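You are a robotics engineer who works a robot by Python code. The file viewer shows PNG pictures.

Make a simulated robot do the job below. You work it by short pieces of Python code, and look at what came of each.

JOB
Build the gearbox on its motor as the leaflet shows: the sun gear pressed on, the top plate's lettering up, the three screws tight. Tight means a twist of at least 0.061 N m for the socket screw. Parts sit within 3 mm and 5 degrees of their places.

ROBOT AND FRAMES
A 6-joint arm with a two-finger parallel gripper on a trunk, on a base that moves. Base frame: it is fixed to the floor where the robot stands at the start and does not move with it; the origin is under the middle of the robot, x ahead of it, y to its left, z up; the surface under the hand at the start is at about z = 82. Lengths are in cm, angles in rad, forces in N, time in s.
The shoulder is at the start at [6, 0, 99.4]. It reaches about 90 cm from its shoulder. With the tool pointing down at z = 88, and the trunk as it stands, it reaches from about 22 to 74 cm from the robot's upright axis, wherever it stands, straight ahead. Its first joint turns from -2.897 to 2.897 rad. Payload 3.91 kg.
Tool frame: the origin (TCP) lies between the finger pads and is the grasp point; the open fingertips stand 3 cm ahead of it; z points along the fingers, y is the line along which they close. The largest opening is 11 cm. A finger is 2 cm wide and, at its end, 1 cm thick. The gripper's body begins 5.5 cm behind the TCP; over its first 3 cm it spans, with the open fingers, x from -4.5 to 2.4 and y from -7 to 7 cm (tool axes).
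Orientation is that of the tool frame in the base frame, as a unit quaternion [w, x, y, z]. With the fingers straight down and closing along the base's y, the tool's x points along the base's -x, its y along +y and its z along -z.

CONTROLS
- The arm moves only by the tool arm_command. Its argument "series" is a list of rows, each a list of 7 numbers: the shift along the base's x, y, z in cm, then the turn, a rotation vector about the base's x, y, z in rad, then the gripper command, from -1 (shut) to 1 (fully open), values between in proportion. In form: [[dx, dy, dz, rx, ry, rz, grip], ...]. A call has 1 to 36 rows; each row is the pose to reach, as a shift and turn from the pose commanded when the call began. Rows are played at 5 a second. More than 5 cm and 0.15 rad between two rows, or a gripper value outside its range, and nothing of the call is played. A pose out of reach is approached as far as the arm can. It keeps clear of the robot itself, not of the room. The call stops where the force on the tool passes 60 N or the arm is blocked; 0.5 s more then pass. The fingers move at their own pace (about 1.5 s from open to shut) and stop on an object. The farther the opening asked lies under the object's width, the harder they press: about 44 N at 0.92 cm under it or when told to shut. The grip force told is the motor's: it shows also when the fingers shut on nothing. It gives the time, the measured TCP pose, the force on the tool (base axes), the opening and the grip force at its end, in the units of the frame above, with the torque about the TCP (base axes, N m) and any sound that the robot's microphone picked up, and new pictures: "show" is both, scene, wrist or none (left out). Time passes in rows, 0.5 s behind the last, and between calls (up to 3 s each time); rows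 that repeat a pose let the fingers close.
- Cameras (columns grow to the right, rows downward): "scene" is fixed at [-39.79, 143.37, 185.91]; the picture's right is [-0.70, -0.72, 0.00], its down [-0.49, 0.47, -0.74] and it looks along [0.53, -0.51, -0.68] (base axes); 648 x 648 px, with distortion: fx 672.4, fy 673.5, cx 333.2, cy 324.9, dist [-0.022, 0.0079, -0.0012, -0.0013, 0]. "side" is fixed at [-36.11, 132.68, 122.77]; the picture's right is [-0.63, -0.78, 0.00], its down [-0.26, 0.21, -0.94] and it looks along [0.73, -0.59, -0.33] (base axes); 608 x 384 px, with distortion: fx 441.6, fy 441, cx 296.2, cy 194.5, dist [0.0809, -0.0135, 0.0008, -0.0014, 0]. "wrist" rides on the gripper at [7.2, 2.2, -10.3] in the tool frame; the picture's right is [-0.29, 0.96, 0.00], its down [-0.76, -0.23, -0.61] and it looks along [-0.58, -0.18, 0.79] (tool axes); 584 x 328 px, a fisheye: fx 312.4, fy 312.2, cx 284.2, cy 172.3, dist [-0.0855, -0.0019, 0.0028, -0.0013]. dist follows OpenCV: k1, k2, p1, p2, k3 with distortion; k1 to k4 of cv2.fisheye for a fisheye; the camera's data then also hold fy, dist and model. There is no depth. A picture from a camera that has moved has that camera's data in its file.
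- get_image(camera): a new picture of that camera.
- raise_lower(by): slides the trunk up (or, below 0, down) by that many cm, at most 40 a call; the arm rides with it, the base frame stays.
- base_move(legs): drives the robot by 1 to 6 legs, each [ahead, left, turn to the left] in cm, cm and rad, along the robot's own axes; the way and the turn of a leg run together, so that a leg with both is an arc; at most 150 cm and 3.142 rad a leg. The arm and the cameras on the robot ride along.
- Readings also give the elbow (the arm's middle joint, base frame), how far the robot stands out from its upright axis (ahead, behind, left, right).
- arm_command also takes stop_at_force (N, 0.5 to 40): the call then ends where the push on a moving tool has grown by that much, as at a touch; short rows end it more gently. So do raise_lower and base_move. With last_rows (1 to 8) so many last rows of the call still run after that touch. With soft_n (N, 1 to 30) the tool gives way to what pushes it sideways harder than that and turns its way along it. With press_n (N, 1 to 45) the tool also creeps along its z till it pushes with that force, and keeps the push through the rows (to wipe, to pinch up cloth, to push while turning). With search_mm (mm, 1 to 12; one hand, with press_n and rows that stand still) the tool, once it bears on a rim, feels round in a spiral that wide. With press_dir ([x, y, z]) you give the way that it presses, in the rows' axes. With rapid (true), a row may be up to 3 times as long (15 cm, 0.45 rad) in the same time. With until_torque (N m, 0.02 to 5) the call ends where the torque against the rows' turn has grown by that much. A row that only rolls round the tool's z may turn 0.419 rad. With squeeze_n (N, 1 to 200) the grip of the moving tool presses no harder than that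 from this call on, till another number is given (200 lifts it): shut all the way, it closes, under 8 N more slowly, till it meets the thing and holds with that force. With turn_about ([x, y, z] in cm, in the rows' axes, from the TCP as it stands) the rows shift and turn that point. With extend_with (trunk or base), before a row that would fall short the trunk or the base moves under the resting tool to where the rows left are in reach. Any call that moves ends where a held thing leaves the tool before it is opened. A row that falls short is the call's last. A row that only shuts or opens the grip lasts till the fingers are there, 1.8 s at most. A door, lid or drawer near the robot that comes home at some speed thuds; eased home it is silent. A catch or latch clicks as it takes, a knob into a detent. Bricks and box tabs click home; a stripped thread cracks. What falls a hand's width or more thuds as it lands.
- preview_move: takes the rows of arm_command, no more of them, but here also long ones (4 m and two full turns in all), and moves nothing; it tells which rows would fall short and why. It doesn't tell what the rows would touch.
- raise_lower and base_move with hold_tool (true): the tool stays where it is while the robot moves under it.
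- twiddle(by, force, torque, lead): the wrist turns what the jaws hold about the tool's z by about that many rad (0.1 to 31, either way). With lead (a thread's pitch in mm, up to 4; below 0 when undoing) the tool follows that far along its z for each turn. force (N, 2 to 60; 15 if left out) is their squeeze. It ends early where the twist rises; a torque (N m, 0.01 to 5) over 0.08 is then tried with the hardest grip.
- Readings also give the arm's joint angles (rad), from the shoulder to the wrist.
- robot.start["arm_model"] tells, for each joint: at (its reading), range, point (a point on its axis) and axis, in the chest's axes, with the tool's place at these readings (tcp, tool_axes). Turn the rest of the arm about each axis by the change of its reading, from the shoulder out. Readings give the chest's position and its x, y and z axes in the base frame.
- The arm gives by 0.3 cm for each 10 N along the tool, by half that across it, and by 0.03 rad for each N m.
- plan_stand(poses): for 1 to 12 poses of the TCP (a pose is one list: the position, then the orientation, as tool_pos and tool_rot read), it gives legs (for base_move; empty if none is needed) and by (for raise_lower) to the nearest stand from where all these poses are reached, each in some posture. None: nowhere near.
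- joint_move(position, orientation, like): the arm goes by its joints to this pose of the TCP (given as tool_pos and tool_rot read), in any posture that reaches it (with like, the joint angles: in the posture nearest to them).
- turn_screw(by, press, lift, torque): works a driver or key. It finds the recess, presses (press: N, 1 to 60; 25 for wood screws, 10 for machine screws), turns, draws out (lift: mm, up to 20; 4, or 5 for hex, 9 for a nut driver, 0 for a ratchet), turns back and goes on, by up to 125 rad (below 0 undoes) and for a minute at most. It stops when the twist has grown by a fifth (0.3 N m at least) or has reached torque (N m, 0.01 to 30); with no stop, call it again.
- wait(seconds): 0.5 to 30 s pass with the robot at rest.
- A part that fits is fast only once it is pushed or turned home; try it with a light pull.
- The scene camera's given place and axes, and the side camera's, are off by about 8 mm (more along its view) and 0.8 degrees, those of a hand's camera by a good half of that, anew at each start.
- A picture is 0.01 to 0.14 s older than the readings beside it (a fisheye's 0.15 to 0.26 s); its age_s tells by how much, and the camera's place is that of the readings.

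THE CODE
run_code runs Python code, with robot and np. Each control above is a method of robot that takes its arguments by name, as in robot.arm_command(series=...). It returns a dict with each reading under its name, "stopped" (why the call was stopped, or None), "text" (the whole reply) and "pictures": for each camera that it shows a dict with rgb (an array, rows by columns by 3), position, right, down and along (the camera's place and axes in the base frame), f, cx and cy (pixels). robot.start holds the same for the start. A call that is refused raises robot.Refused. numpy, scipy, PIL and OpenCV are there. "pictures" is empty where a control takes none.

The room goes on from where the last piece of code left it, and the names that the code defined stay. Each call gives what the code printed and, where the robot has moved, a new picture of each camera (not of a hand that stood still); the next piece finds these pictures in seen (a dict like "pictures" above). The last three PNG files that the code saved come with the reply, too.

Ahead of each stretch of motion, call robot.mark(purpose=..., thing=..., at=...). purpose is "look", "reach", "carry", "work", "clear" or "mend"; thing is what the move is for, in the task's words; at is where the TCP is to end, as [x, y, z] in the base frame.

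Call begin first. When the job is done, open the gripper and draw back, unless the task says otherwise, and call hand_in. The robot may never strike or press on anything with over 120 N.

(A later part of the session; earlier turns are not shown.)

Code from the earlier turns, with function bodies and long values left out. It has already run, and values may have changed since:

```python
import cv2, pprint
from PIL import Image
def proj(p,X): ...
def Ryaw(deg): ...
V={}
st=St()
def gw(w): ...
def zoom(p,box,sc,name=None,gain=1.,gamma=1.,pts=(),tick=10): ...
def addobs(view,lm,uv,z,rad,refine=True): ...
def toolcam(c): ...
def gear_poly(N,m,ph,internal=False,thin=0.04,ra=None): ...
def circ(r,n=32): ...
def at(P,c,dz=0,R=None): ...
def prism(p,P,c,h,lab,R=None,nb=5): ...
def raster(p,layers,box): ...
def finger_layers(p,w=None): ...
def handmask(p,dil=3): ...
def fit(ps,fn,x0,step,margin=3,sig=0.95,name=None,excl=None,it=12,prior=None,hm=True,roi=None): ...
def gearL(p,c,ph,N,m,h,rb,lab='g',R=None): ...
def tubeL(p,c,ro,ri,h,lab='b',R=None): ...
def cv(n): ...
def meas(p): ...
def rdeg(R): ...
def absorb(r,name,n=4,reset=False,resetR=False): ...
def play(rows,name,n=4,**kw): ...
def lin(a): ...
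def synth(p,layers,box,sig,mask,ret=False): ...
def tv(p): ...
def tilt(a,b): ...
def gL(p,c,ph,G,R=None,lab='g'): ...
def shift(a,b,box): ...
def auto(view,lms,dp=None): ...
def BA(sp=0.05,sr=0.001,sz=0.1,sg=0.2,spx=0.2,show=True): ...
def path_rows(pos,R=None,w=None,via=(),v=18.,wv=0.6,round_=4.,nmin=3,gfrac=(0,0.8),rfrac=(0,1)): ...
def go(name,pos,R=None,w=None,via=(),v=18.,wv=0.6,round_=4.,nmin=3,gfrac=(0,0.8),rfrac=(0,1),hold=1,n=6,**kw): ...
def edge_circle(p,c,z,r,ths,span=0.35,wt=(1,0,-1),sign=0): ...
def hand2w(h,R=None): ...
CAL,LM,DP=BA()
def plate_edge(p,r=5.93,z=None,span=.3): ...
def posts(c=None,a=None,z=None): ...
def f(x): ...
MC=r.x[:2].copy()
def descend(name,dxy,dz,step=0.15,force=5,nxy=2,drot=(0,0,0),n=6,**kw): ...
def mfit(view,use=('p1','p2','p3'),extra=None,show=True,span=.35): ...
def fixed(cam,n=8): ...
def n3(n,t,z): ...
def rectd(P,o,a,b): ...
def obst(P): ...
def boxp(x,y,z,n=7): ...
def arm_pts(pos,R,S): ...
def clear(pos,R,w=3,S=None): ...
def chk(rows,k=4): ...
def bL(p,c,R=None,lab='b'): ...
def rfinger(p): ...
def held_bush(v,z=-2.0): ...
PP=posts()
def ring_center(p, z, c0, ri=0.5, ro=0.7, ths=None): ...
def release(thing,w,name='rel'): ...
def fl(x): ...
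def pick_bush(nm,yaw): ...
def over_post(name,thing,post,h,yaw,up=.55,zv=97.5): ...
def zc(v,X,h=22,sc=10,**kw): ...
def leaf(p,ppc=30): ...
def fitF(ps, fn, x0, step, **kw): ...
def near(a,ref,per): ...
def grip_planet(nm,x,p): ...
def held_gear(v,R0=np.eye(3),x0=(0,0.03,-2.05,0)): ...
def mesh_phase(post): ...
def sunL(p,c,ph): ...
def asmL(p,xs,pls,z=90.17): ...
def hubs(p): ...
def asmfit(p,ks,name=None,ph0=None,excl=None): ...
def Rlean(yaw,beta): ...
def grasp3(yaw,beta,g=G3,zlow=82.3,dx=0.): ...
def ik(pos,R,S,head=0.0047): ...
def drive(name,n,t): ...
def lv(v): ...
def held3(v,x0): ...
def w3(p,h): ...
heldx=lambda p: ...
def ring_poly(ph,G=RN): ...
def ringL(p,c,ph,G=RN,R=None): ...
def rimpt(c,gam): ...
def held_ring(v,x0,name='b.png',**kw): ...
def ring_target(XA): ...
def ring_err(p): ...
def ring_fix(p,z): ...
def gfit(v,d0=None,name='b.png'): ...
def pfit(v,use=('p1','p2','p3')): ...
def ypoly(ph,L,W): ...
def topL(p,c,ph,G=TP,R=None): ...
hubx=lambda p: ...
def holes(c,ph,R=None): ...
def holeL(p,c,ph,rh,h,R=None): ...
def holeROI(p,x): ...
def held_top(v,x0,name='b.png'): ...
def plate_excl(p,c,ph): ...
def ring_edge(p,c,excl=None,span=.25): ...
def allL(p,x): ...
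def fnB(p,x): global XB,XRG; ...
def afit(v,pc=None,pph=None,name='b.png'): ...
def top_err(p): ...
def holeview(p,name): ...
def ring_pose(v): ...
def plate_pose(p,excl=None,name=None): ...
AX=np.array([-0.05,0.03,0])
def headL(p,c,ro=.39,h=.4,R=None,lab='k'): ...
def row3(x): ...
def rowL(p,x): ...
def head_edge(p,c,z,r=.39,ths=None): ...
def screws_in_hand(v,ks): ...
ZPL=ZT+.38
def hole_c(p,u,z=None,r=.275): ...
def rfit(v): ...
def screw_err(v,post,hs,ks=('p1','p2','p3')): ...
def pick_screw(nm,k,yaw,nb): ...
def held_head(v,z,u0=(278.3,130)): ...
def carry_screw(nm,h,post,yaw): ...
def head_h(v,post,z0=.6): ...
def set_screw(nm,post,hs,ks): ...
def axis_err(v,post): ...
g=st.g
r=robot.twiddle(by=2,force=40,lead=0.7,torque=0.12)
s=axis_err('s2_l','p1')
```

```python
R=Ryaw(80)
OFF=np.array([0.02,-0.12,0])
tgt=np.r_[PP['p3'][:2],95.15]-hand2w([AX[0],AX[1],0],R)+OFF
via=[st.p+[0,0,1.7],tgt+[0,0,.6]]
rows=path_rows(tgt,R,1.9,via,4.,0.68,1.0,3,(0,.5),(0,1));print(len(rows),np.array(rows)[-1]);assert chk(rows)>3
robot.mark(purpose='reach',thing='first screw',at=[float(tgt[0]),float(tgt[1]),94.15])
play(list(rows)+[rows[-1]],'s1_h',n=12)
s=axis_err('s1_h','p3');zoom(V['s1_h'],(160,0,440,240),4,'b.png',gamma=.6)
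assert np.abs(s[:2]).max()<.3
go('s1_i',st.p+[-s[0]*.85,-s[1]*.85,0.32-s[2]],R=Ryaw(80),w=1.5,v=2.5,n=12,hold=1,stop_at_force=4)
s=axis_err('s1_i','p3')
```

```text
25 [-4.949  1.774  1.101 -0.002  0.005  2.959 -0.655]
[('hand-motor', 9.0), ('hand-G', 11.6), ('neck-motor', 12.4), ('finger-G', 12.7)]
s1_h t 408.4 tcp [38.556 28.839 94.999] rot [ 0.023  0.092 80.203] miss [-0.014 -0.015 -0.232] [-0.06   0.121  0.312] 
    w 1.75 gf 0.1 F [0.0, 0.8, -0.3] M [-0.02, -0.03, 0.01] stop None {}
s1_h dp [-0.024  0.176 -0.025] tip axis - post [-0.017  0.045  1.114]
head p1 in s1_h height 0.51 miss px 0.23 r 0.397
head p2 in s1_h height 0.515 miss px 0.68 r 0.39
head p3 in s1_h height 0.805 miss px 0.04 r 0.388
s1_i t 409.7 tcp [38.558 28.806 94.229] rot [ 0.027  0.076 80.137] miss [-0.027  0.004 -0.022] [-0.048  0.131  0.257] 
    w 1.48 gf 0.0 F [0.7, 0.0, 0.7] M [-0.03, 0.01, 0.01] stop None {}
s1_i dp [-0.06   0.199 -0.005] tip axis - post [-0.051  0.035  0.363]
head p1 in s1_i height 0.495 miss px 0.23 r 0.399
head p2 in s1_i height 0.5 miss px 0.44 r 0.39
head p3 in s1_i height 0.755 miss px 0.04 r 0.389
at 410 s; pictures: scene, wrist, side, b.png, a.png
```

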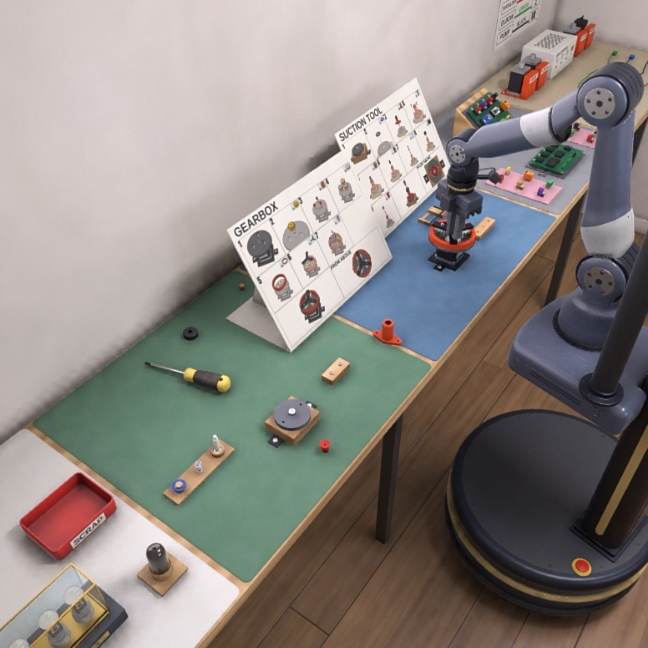

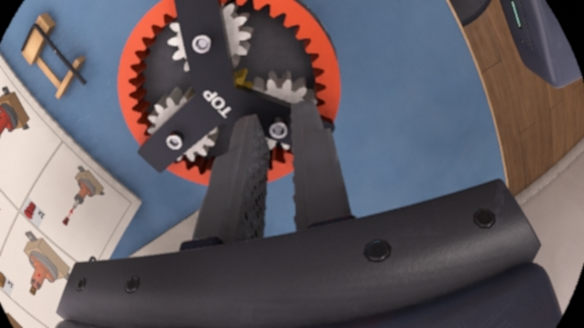

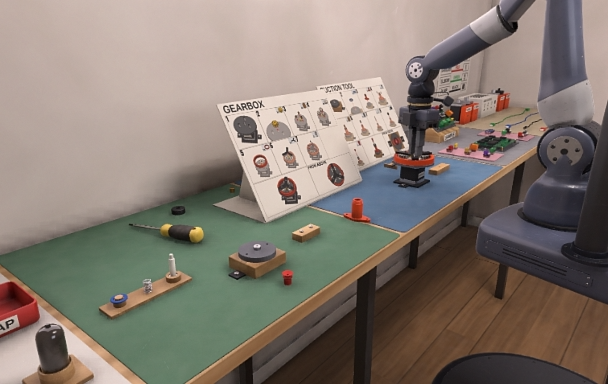

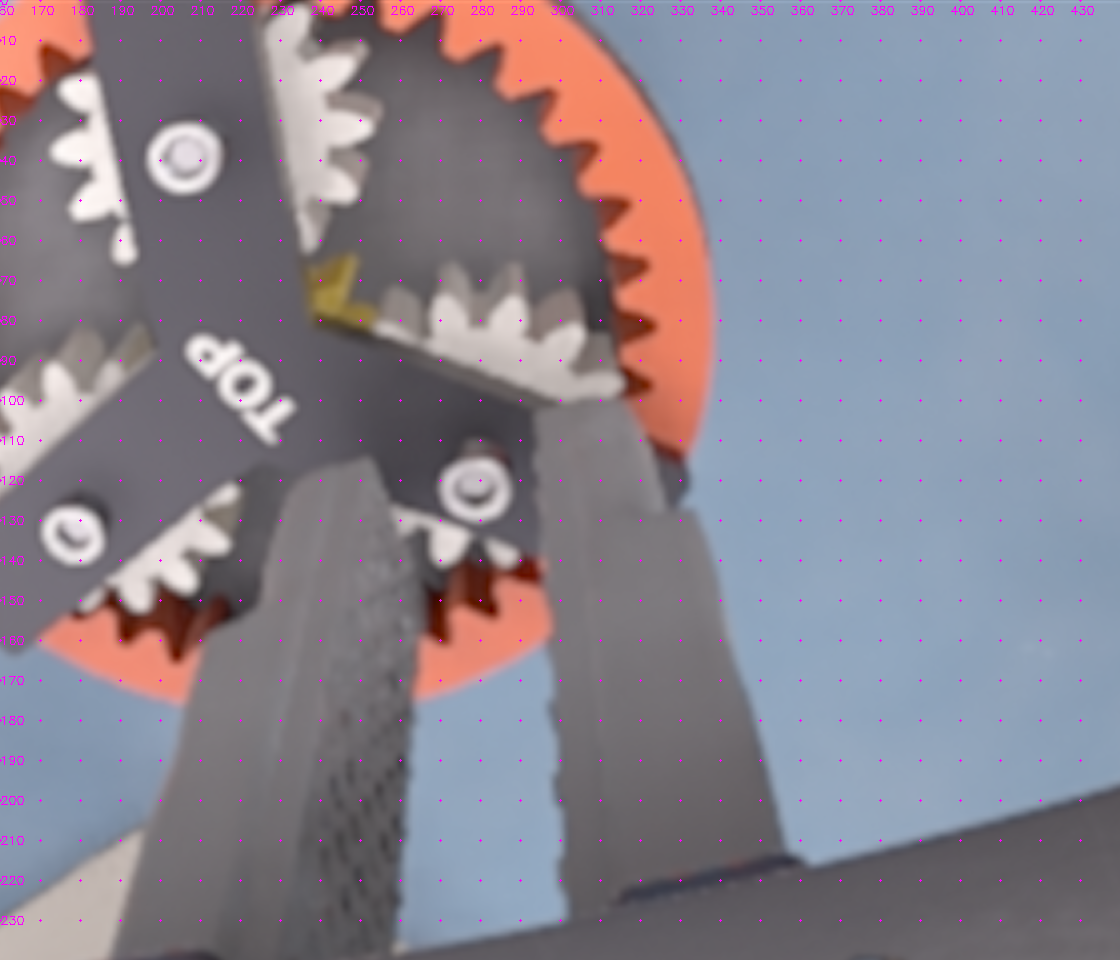

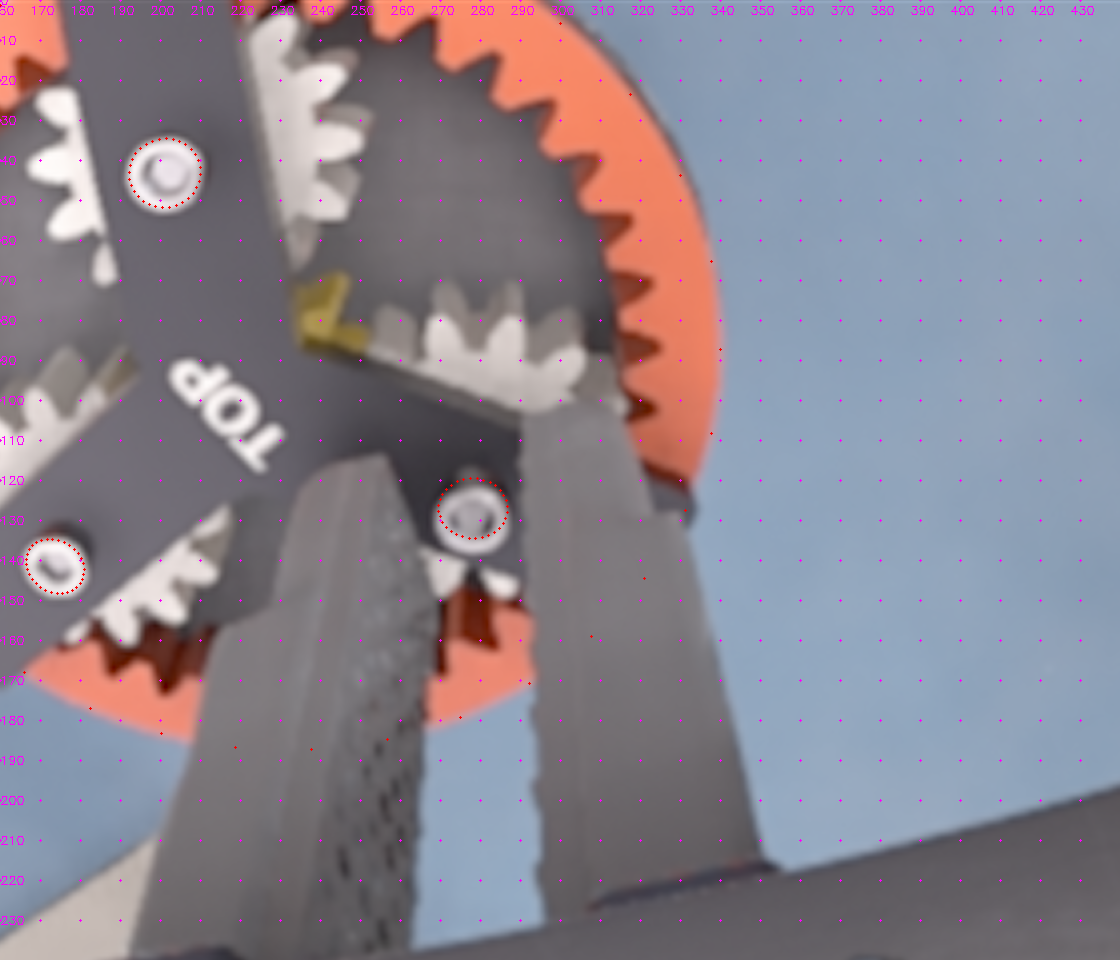

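```python
robot.mark(purpose='work',thing='first screw',at=[float(st.p[0]),float(st.p[1]),float(st.p[2]-.25)])
r=robot.twiddle(by=28,force=15,lead=0.8,torque=0.12);print(r['text'])
st.g=gw(r['width']);absorb(r,'s1_j',10,reset=True,resetR=True)
s=axis_err('s1_j','p3')
```

```text
clock: 457.1
tool_pos: [38.47, 28.86, 94.1]
tool_rot: [-0.007, -0.521, 0.854, -0.005]
force: [-0.7, 0.3, -1.0]
mean force: [0.45, -0.03, 0.67]
moment: [-0.01, 0.01, -0.03]
width: 1.38
grip_force: 0.1
joint angles: [-0.148, 0.365, 0.0, 1.745, -0.014, 1.038, -0.946]
elbow: [11.67, 24.94, 134.48]
trunk travel left (down, up): [-43.4, 15.6]
robot x, y, heading: [-4.41, 23.9, -0.006]
stands out: [49.1, 29.6, 29.6, 29.6]
chest position: [-4.38, 23.87, 99.35]
chest axes: [[1.0, -0.0047, -0.0005], [0.0047, 1.0, -0.0006], [0.0005, 0.0006, 1.0]]
fingers rolled: 20.089
strokes: 9
stopped: the twist at the wrist rose to the torque asked for
s1_j t 457.1 tcp [38.475 28.748 94.082] rot [-0.567  0.794 62.79 ] miss [-0.089 -0.057 -0.151] [ -0.892   0.186 -17.293] 
    w 1.38 gf 0.1 F [-0.7, 0.3, -1.0] M [-0.01, 0.01, -0.03] stop the twist at the wrist rose to the torque asked for {'mean force': [0.45, -0.03, 0.67], 'fingers rolled': 20.089, 'strokes': 9}
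s1_j dp [-0.009  0.139 -0.04 ] tip axis - post [-0.109 -0.113  0.182]
head p1 in s1_j height 0.48 miss px 0.63 r 0.398
head p2 in s1_j height 0.475 miss px 0.71 r 0.39
head p3 in s1_j height 0.535 miss px 0.63 r 0.384
at 457 s; pictures: scene, wrist, side, a.png
```

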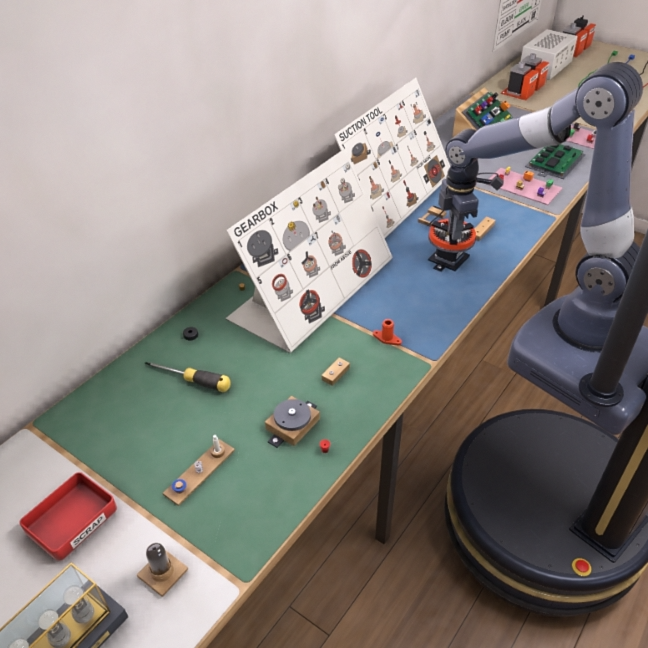

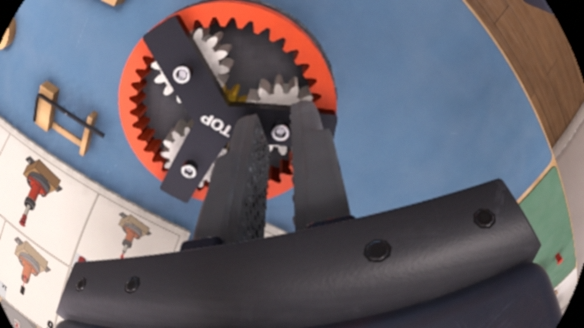

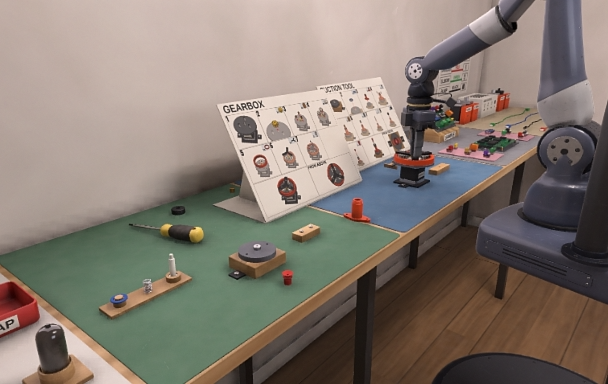

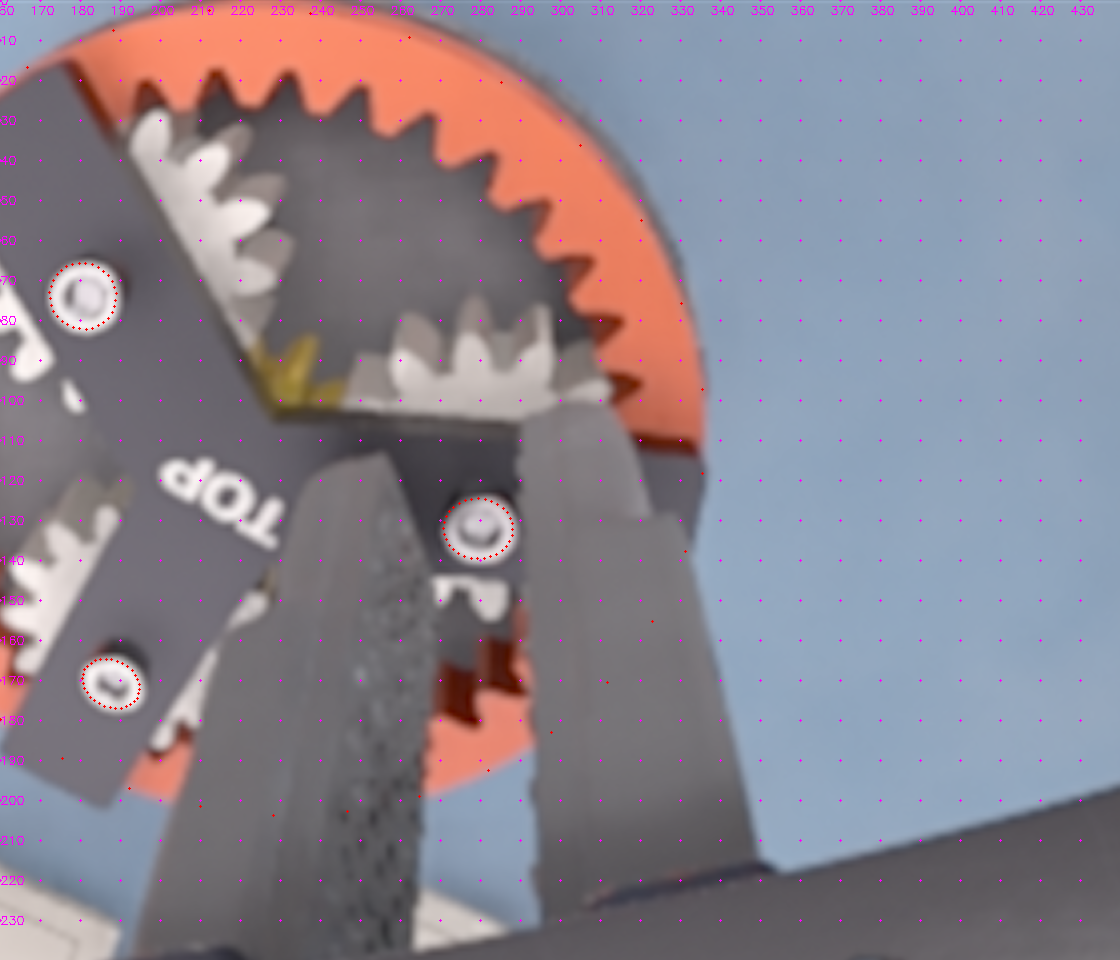

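```python
ims=[robot.get_image(camera='scene')['pictures']['scene']['rgb'].astype(float) for i in range(12)]
im=np.mean(ims,0).astype(np.uint8)
src=np.float32([[227,230],[346,149],[393,257],[291,351]]);dst=np.float32([[0,0],[1300,0],[1300,1000],[0,1000]])
w=cv2.warpPerspective(im,cv2.getPerspectiveTransform(src,dst),(1300,1000),flags=cv2.INTER_LANCZOS4)
Image.fromarray(w).save('a.png')
```

```text
at 457 s; pictures: a.png
```

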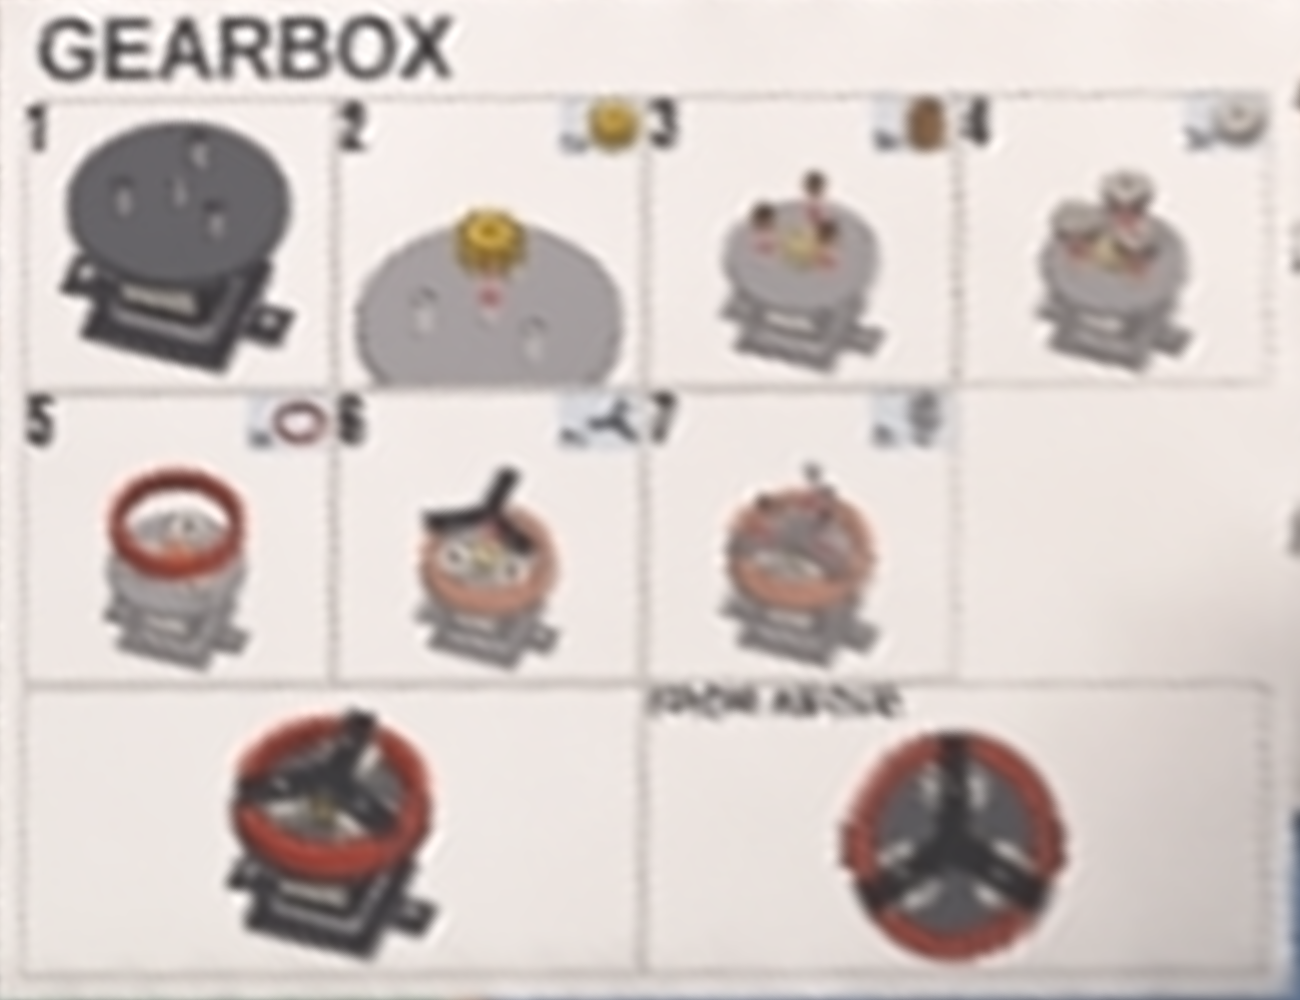

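```python
tgt=st.p+[-3.5,-3,11]
robot.mark(purpose='clear',thing='gearbox',at=[float(x) for x in tgt])
via=[st.p+[0,0,4]]
rows=path_rows(tgt,Ryaw(62),11.,via,8.,0.6,2.5,3,(.3,1),(0,1));print(np.round(rows,2));assert chk(rows)>3
play(list(rows)+[rows[-1]]*2,'end',n=16)
p=rfit('end');print(DP['end'][:3])
for k in PP:
    try: head_h('end',k,.46)
    except Exception as e: print(k,'n/a')
u=proj(p,[*MC,ZPL]);print(u)
x0=int(u[0]-95);y0=max(0,int(u[1]-90))
zoom(V['end'],(x0,y0,x0+190,y0+180),6,'a.png',gamma=.75)
a=fixed('side');b=fixed('scene')
ua=proj(a,[*MC,88]).astype(int);ub=proj(b,[*MC,88]).astype(int)
Image.fromarray(np.hstack([zoom(a,(ua[0]-35,ua[1]-35,ua[0]+35,ua[1]+35),9),zoom(b,(ub[0]-35,ub[1]-35,ub[0]+35,ub[1]+35),9)])).save('b.png')
```

```text
[[ 0.    0.    0.52  0.   -0.   -0.   -0.75]
 [ 0.    0.    1.57  0.   -0.   -0.   -0.75]
 [-0.08 -0.07  3.12  0.   -0.   -0.   -0.75]
 [-0.43 -0.37  4.62  0.01 -0.   -0.01 -0.54]
 [-1.   -0.86  5.99  0.01 -0.   -0.01 -0.22]
 [-1.65 -1.41  7.3   0.01 -0.   -0.01  0.1 ]
 [-2.3  -1.97  8.61  0.01 -0.   -0.01  0.42]
 [-2.87 -2.46  9.74  0.01 -0.01 -0.01  0.69]
 [-3.26 -2.8  10.53  0.01 -0.01 -0.01  0.89]
 [-3.46 -2.97 10.92  0.01 -0.01 -0.01  0.98]
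 [-3.5  -3.   11.    0.01 -0.01 -0.01  1.  ]]
[('hand-motor', 9.4), ('neck-motor', 12.8), ('hand-G', 14.4), ('finger-G', 15.4)]
end t 459.8 tcp [ 35.011  25.838 105.145] rot [-0.062 -0.13  62.053] miss [0.056 0.139 0.097] [ 0.02  -0.21   0.081] 
    w 10.87 gf 0.0 F [0.3, 0.1, 0.6] M [0.02, -0.04, -0.01] stop None {'mean force': [-0.15, -0.79, 0.09]}
[-0.014  0.135  0.094]
head p1 in end height 0.545 miss px 0.13 r 0.416
head p2 in end height 0.52 miss px 0.19 r 0.405
head p3 in end height 0.55 miss px 0.08 r 0.404
[241.615 107.25 ]
at 460 s; pictures: scene, wrist, side, a.png, b.png
```

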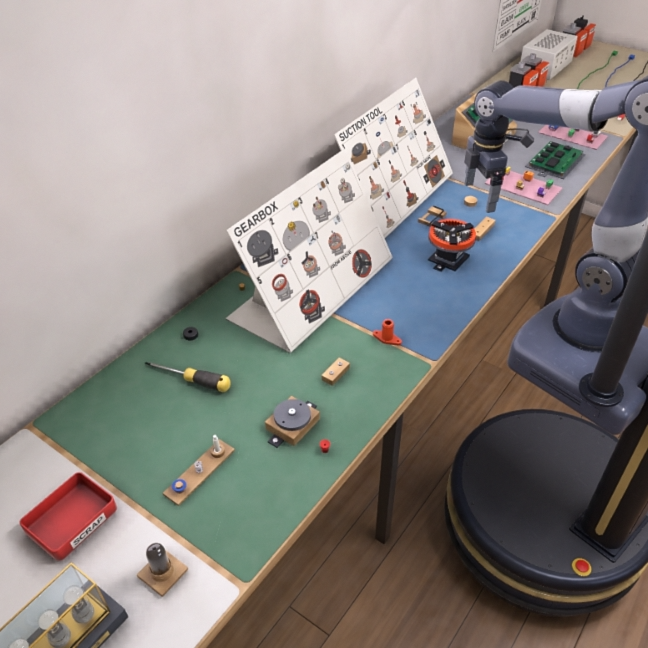

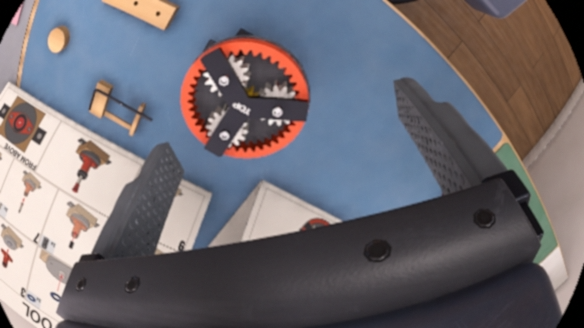

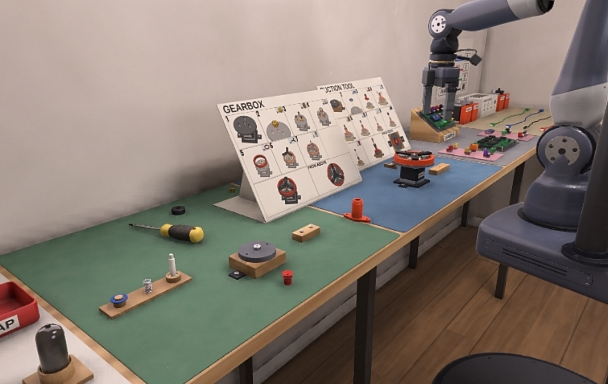

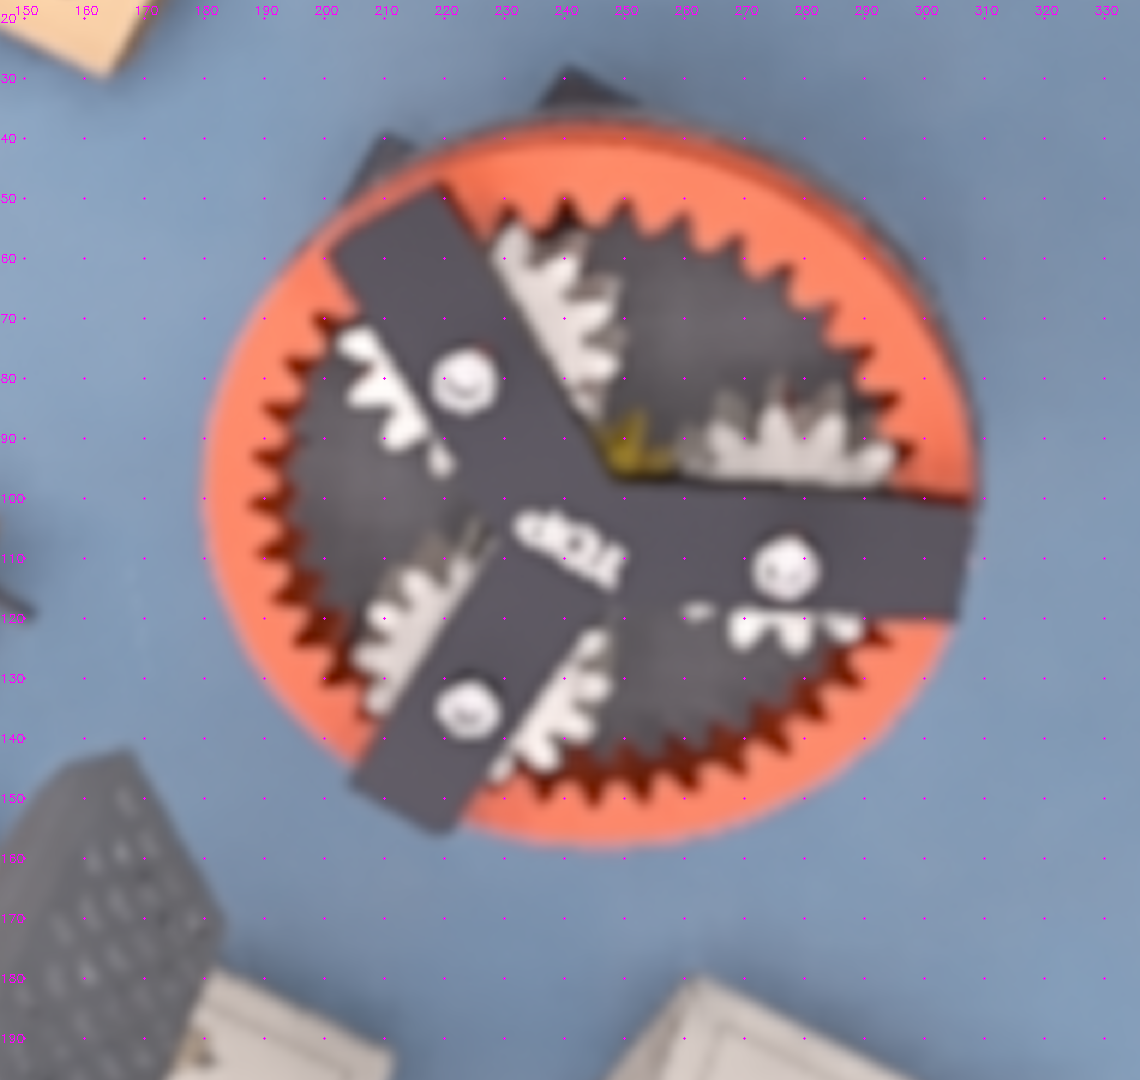

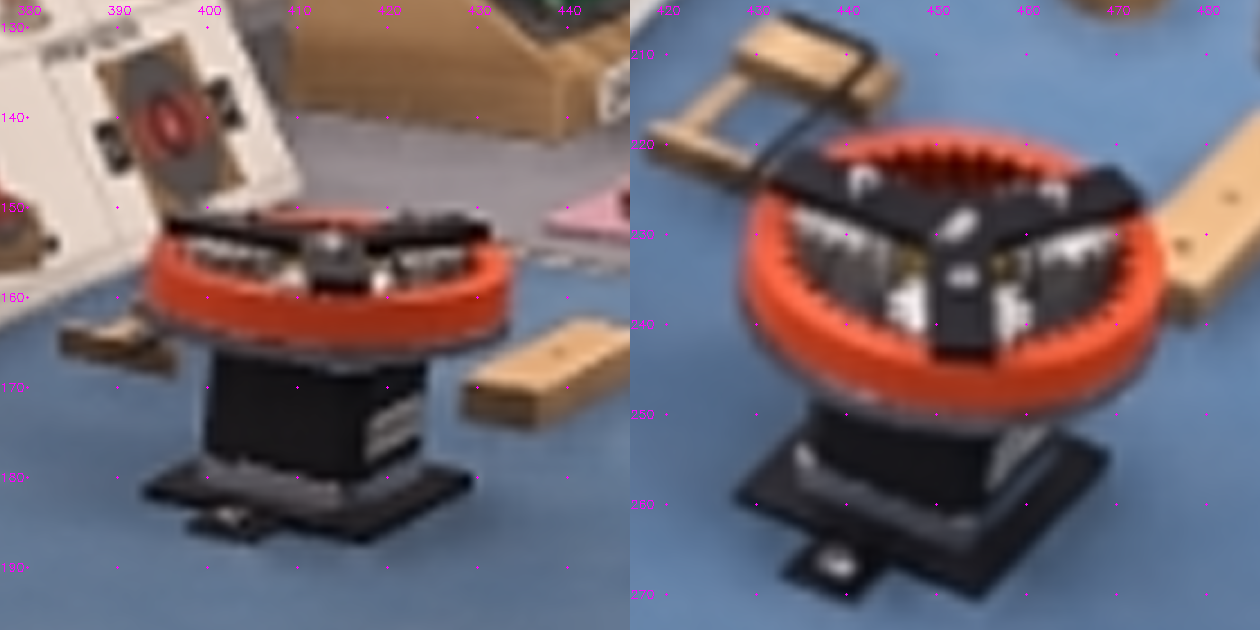

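```python
a=robot.start['pictures']['scene']['rgb'];b=robot.get_image(camera='scene')['pictures']['scene']['rgb']
Image.fromarray(np.hstack([a,b])).resize((1944,972),Image.LANCZOS).save('a.png')
```

```text
at 460 s; pictures: a.png
```

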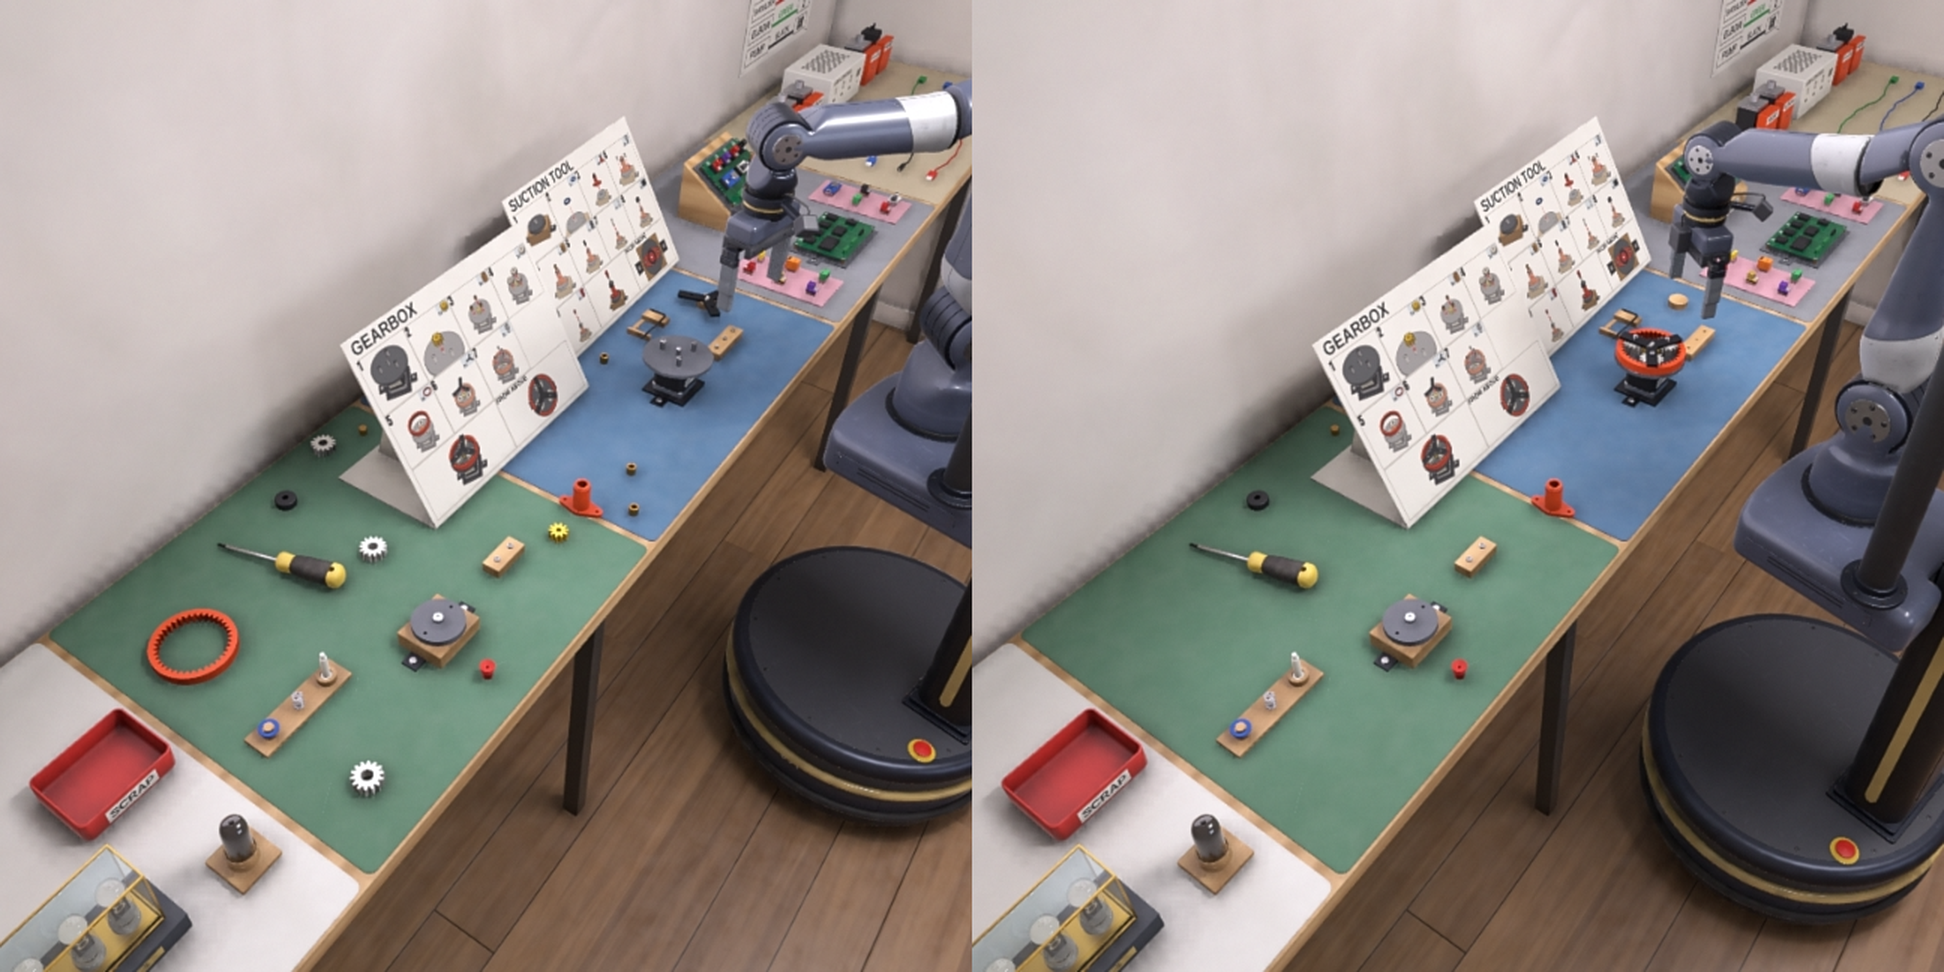

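Request:
hand_in()

```text
Handed in.
```

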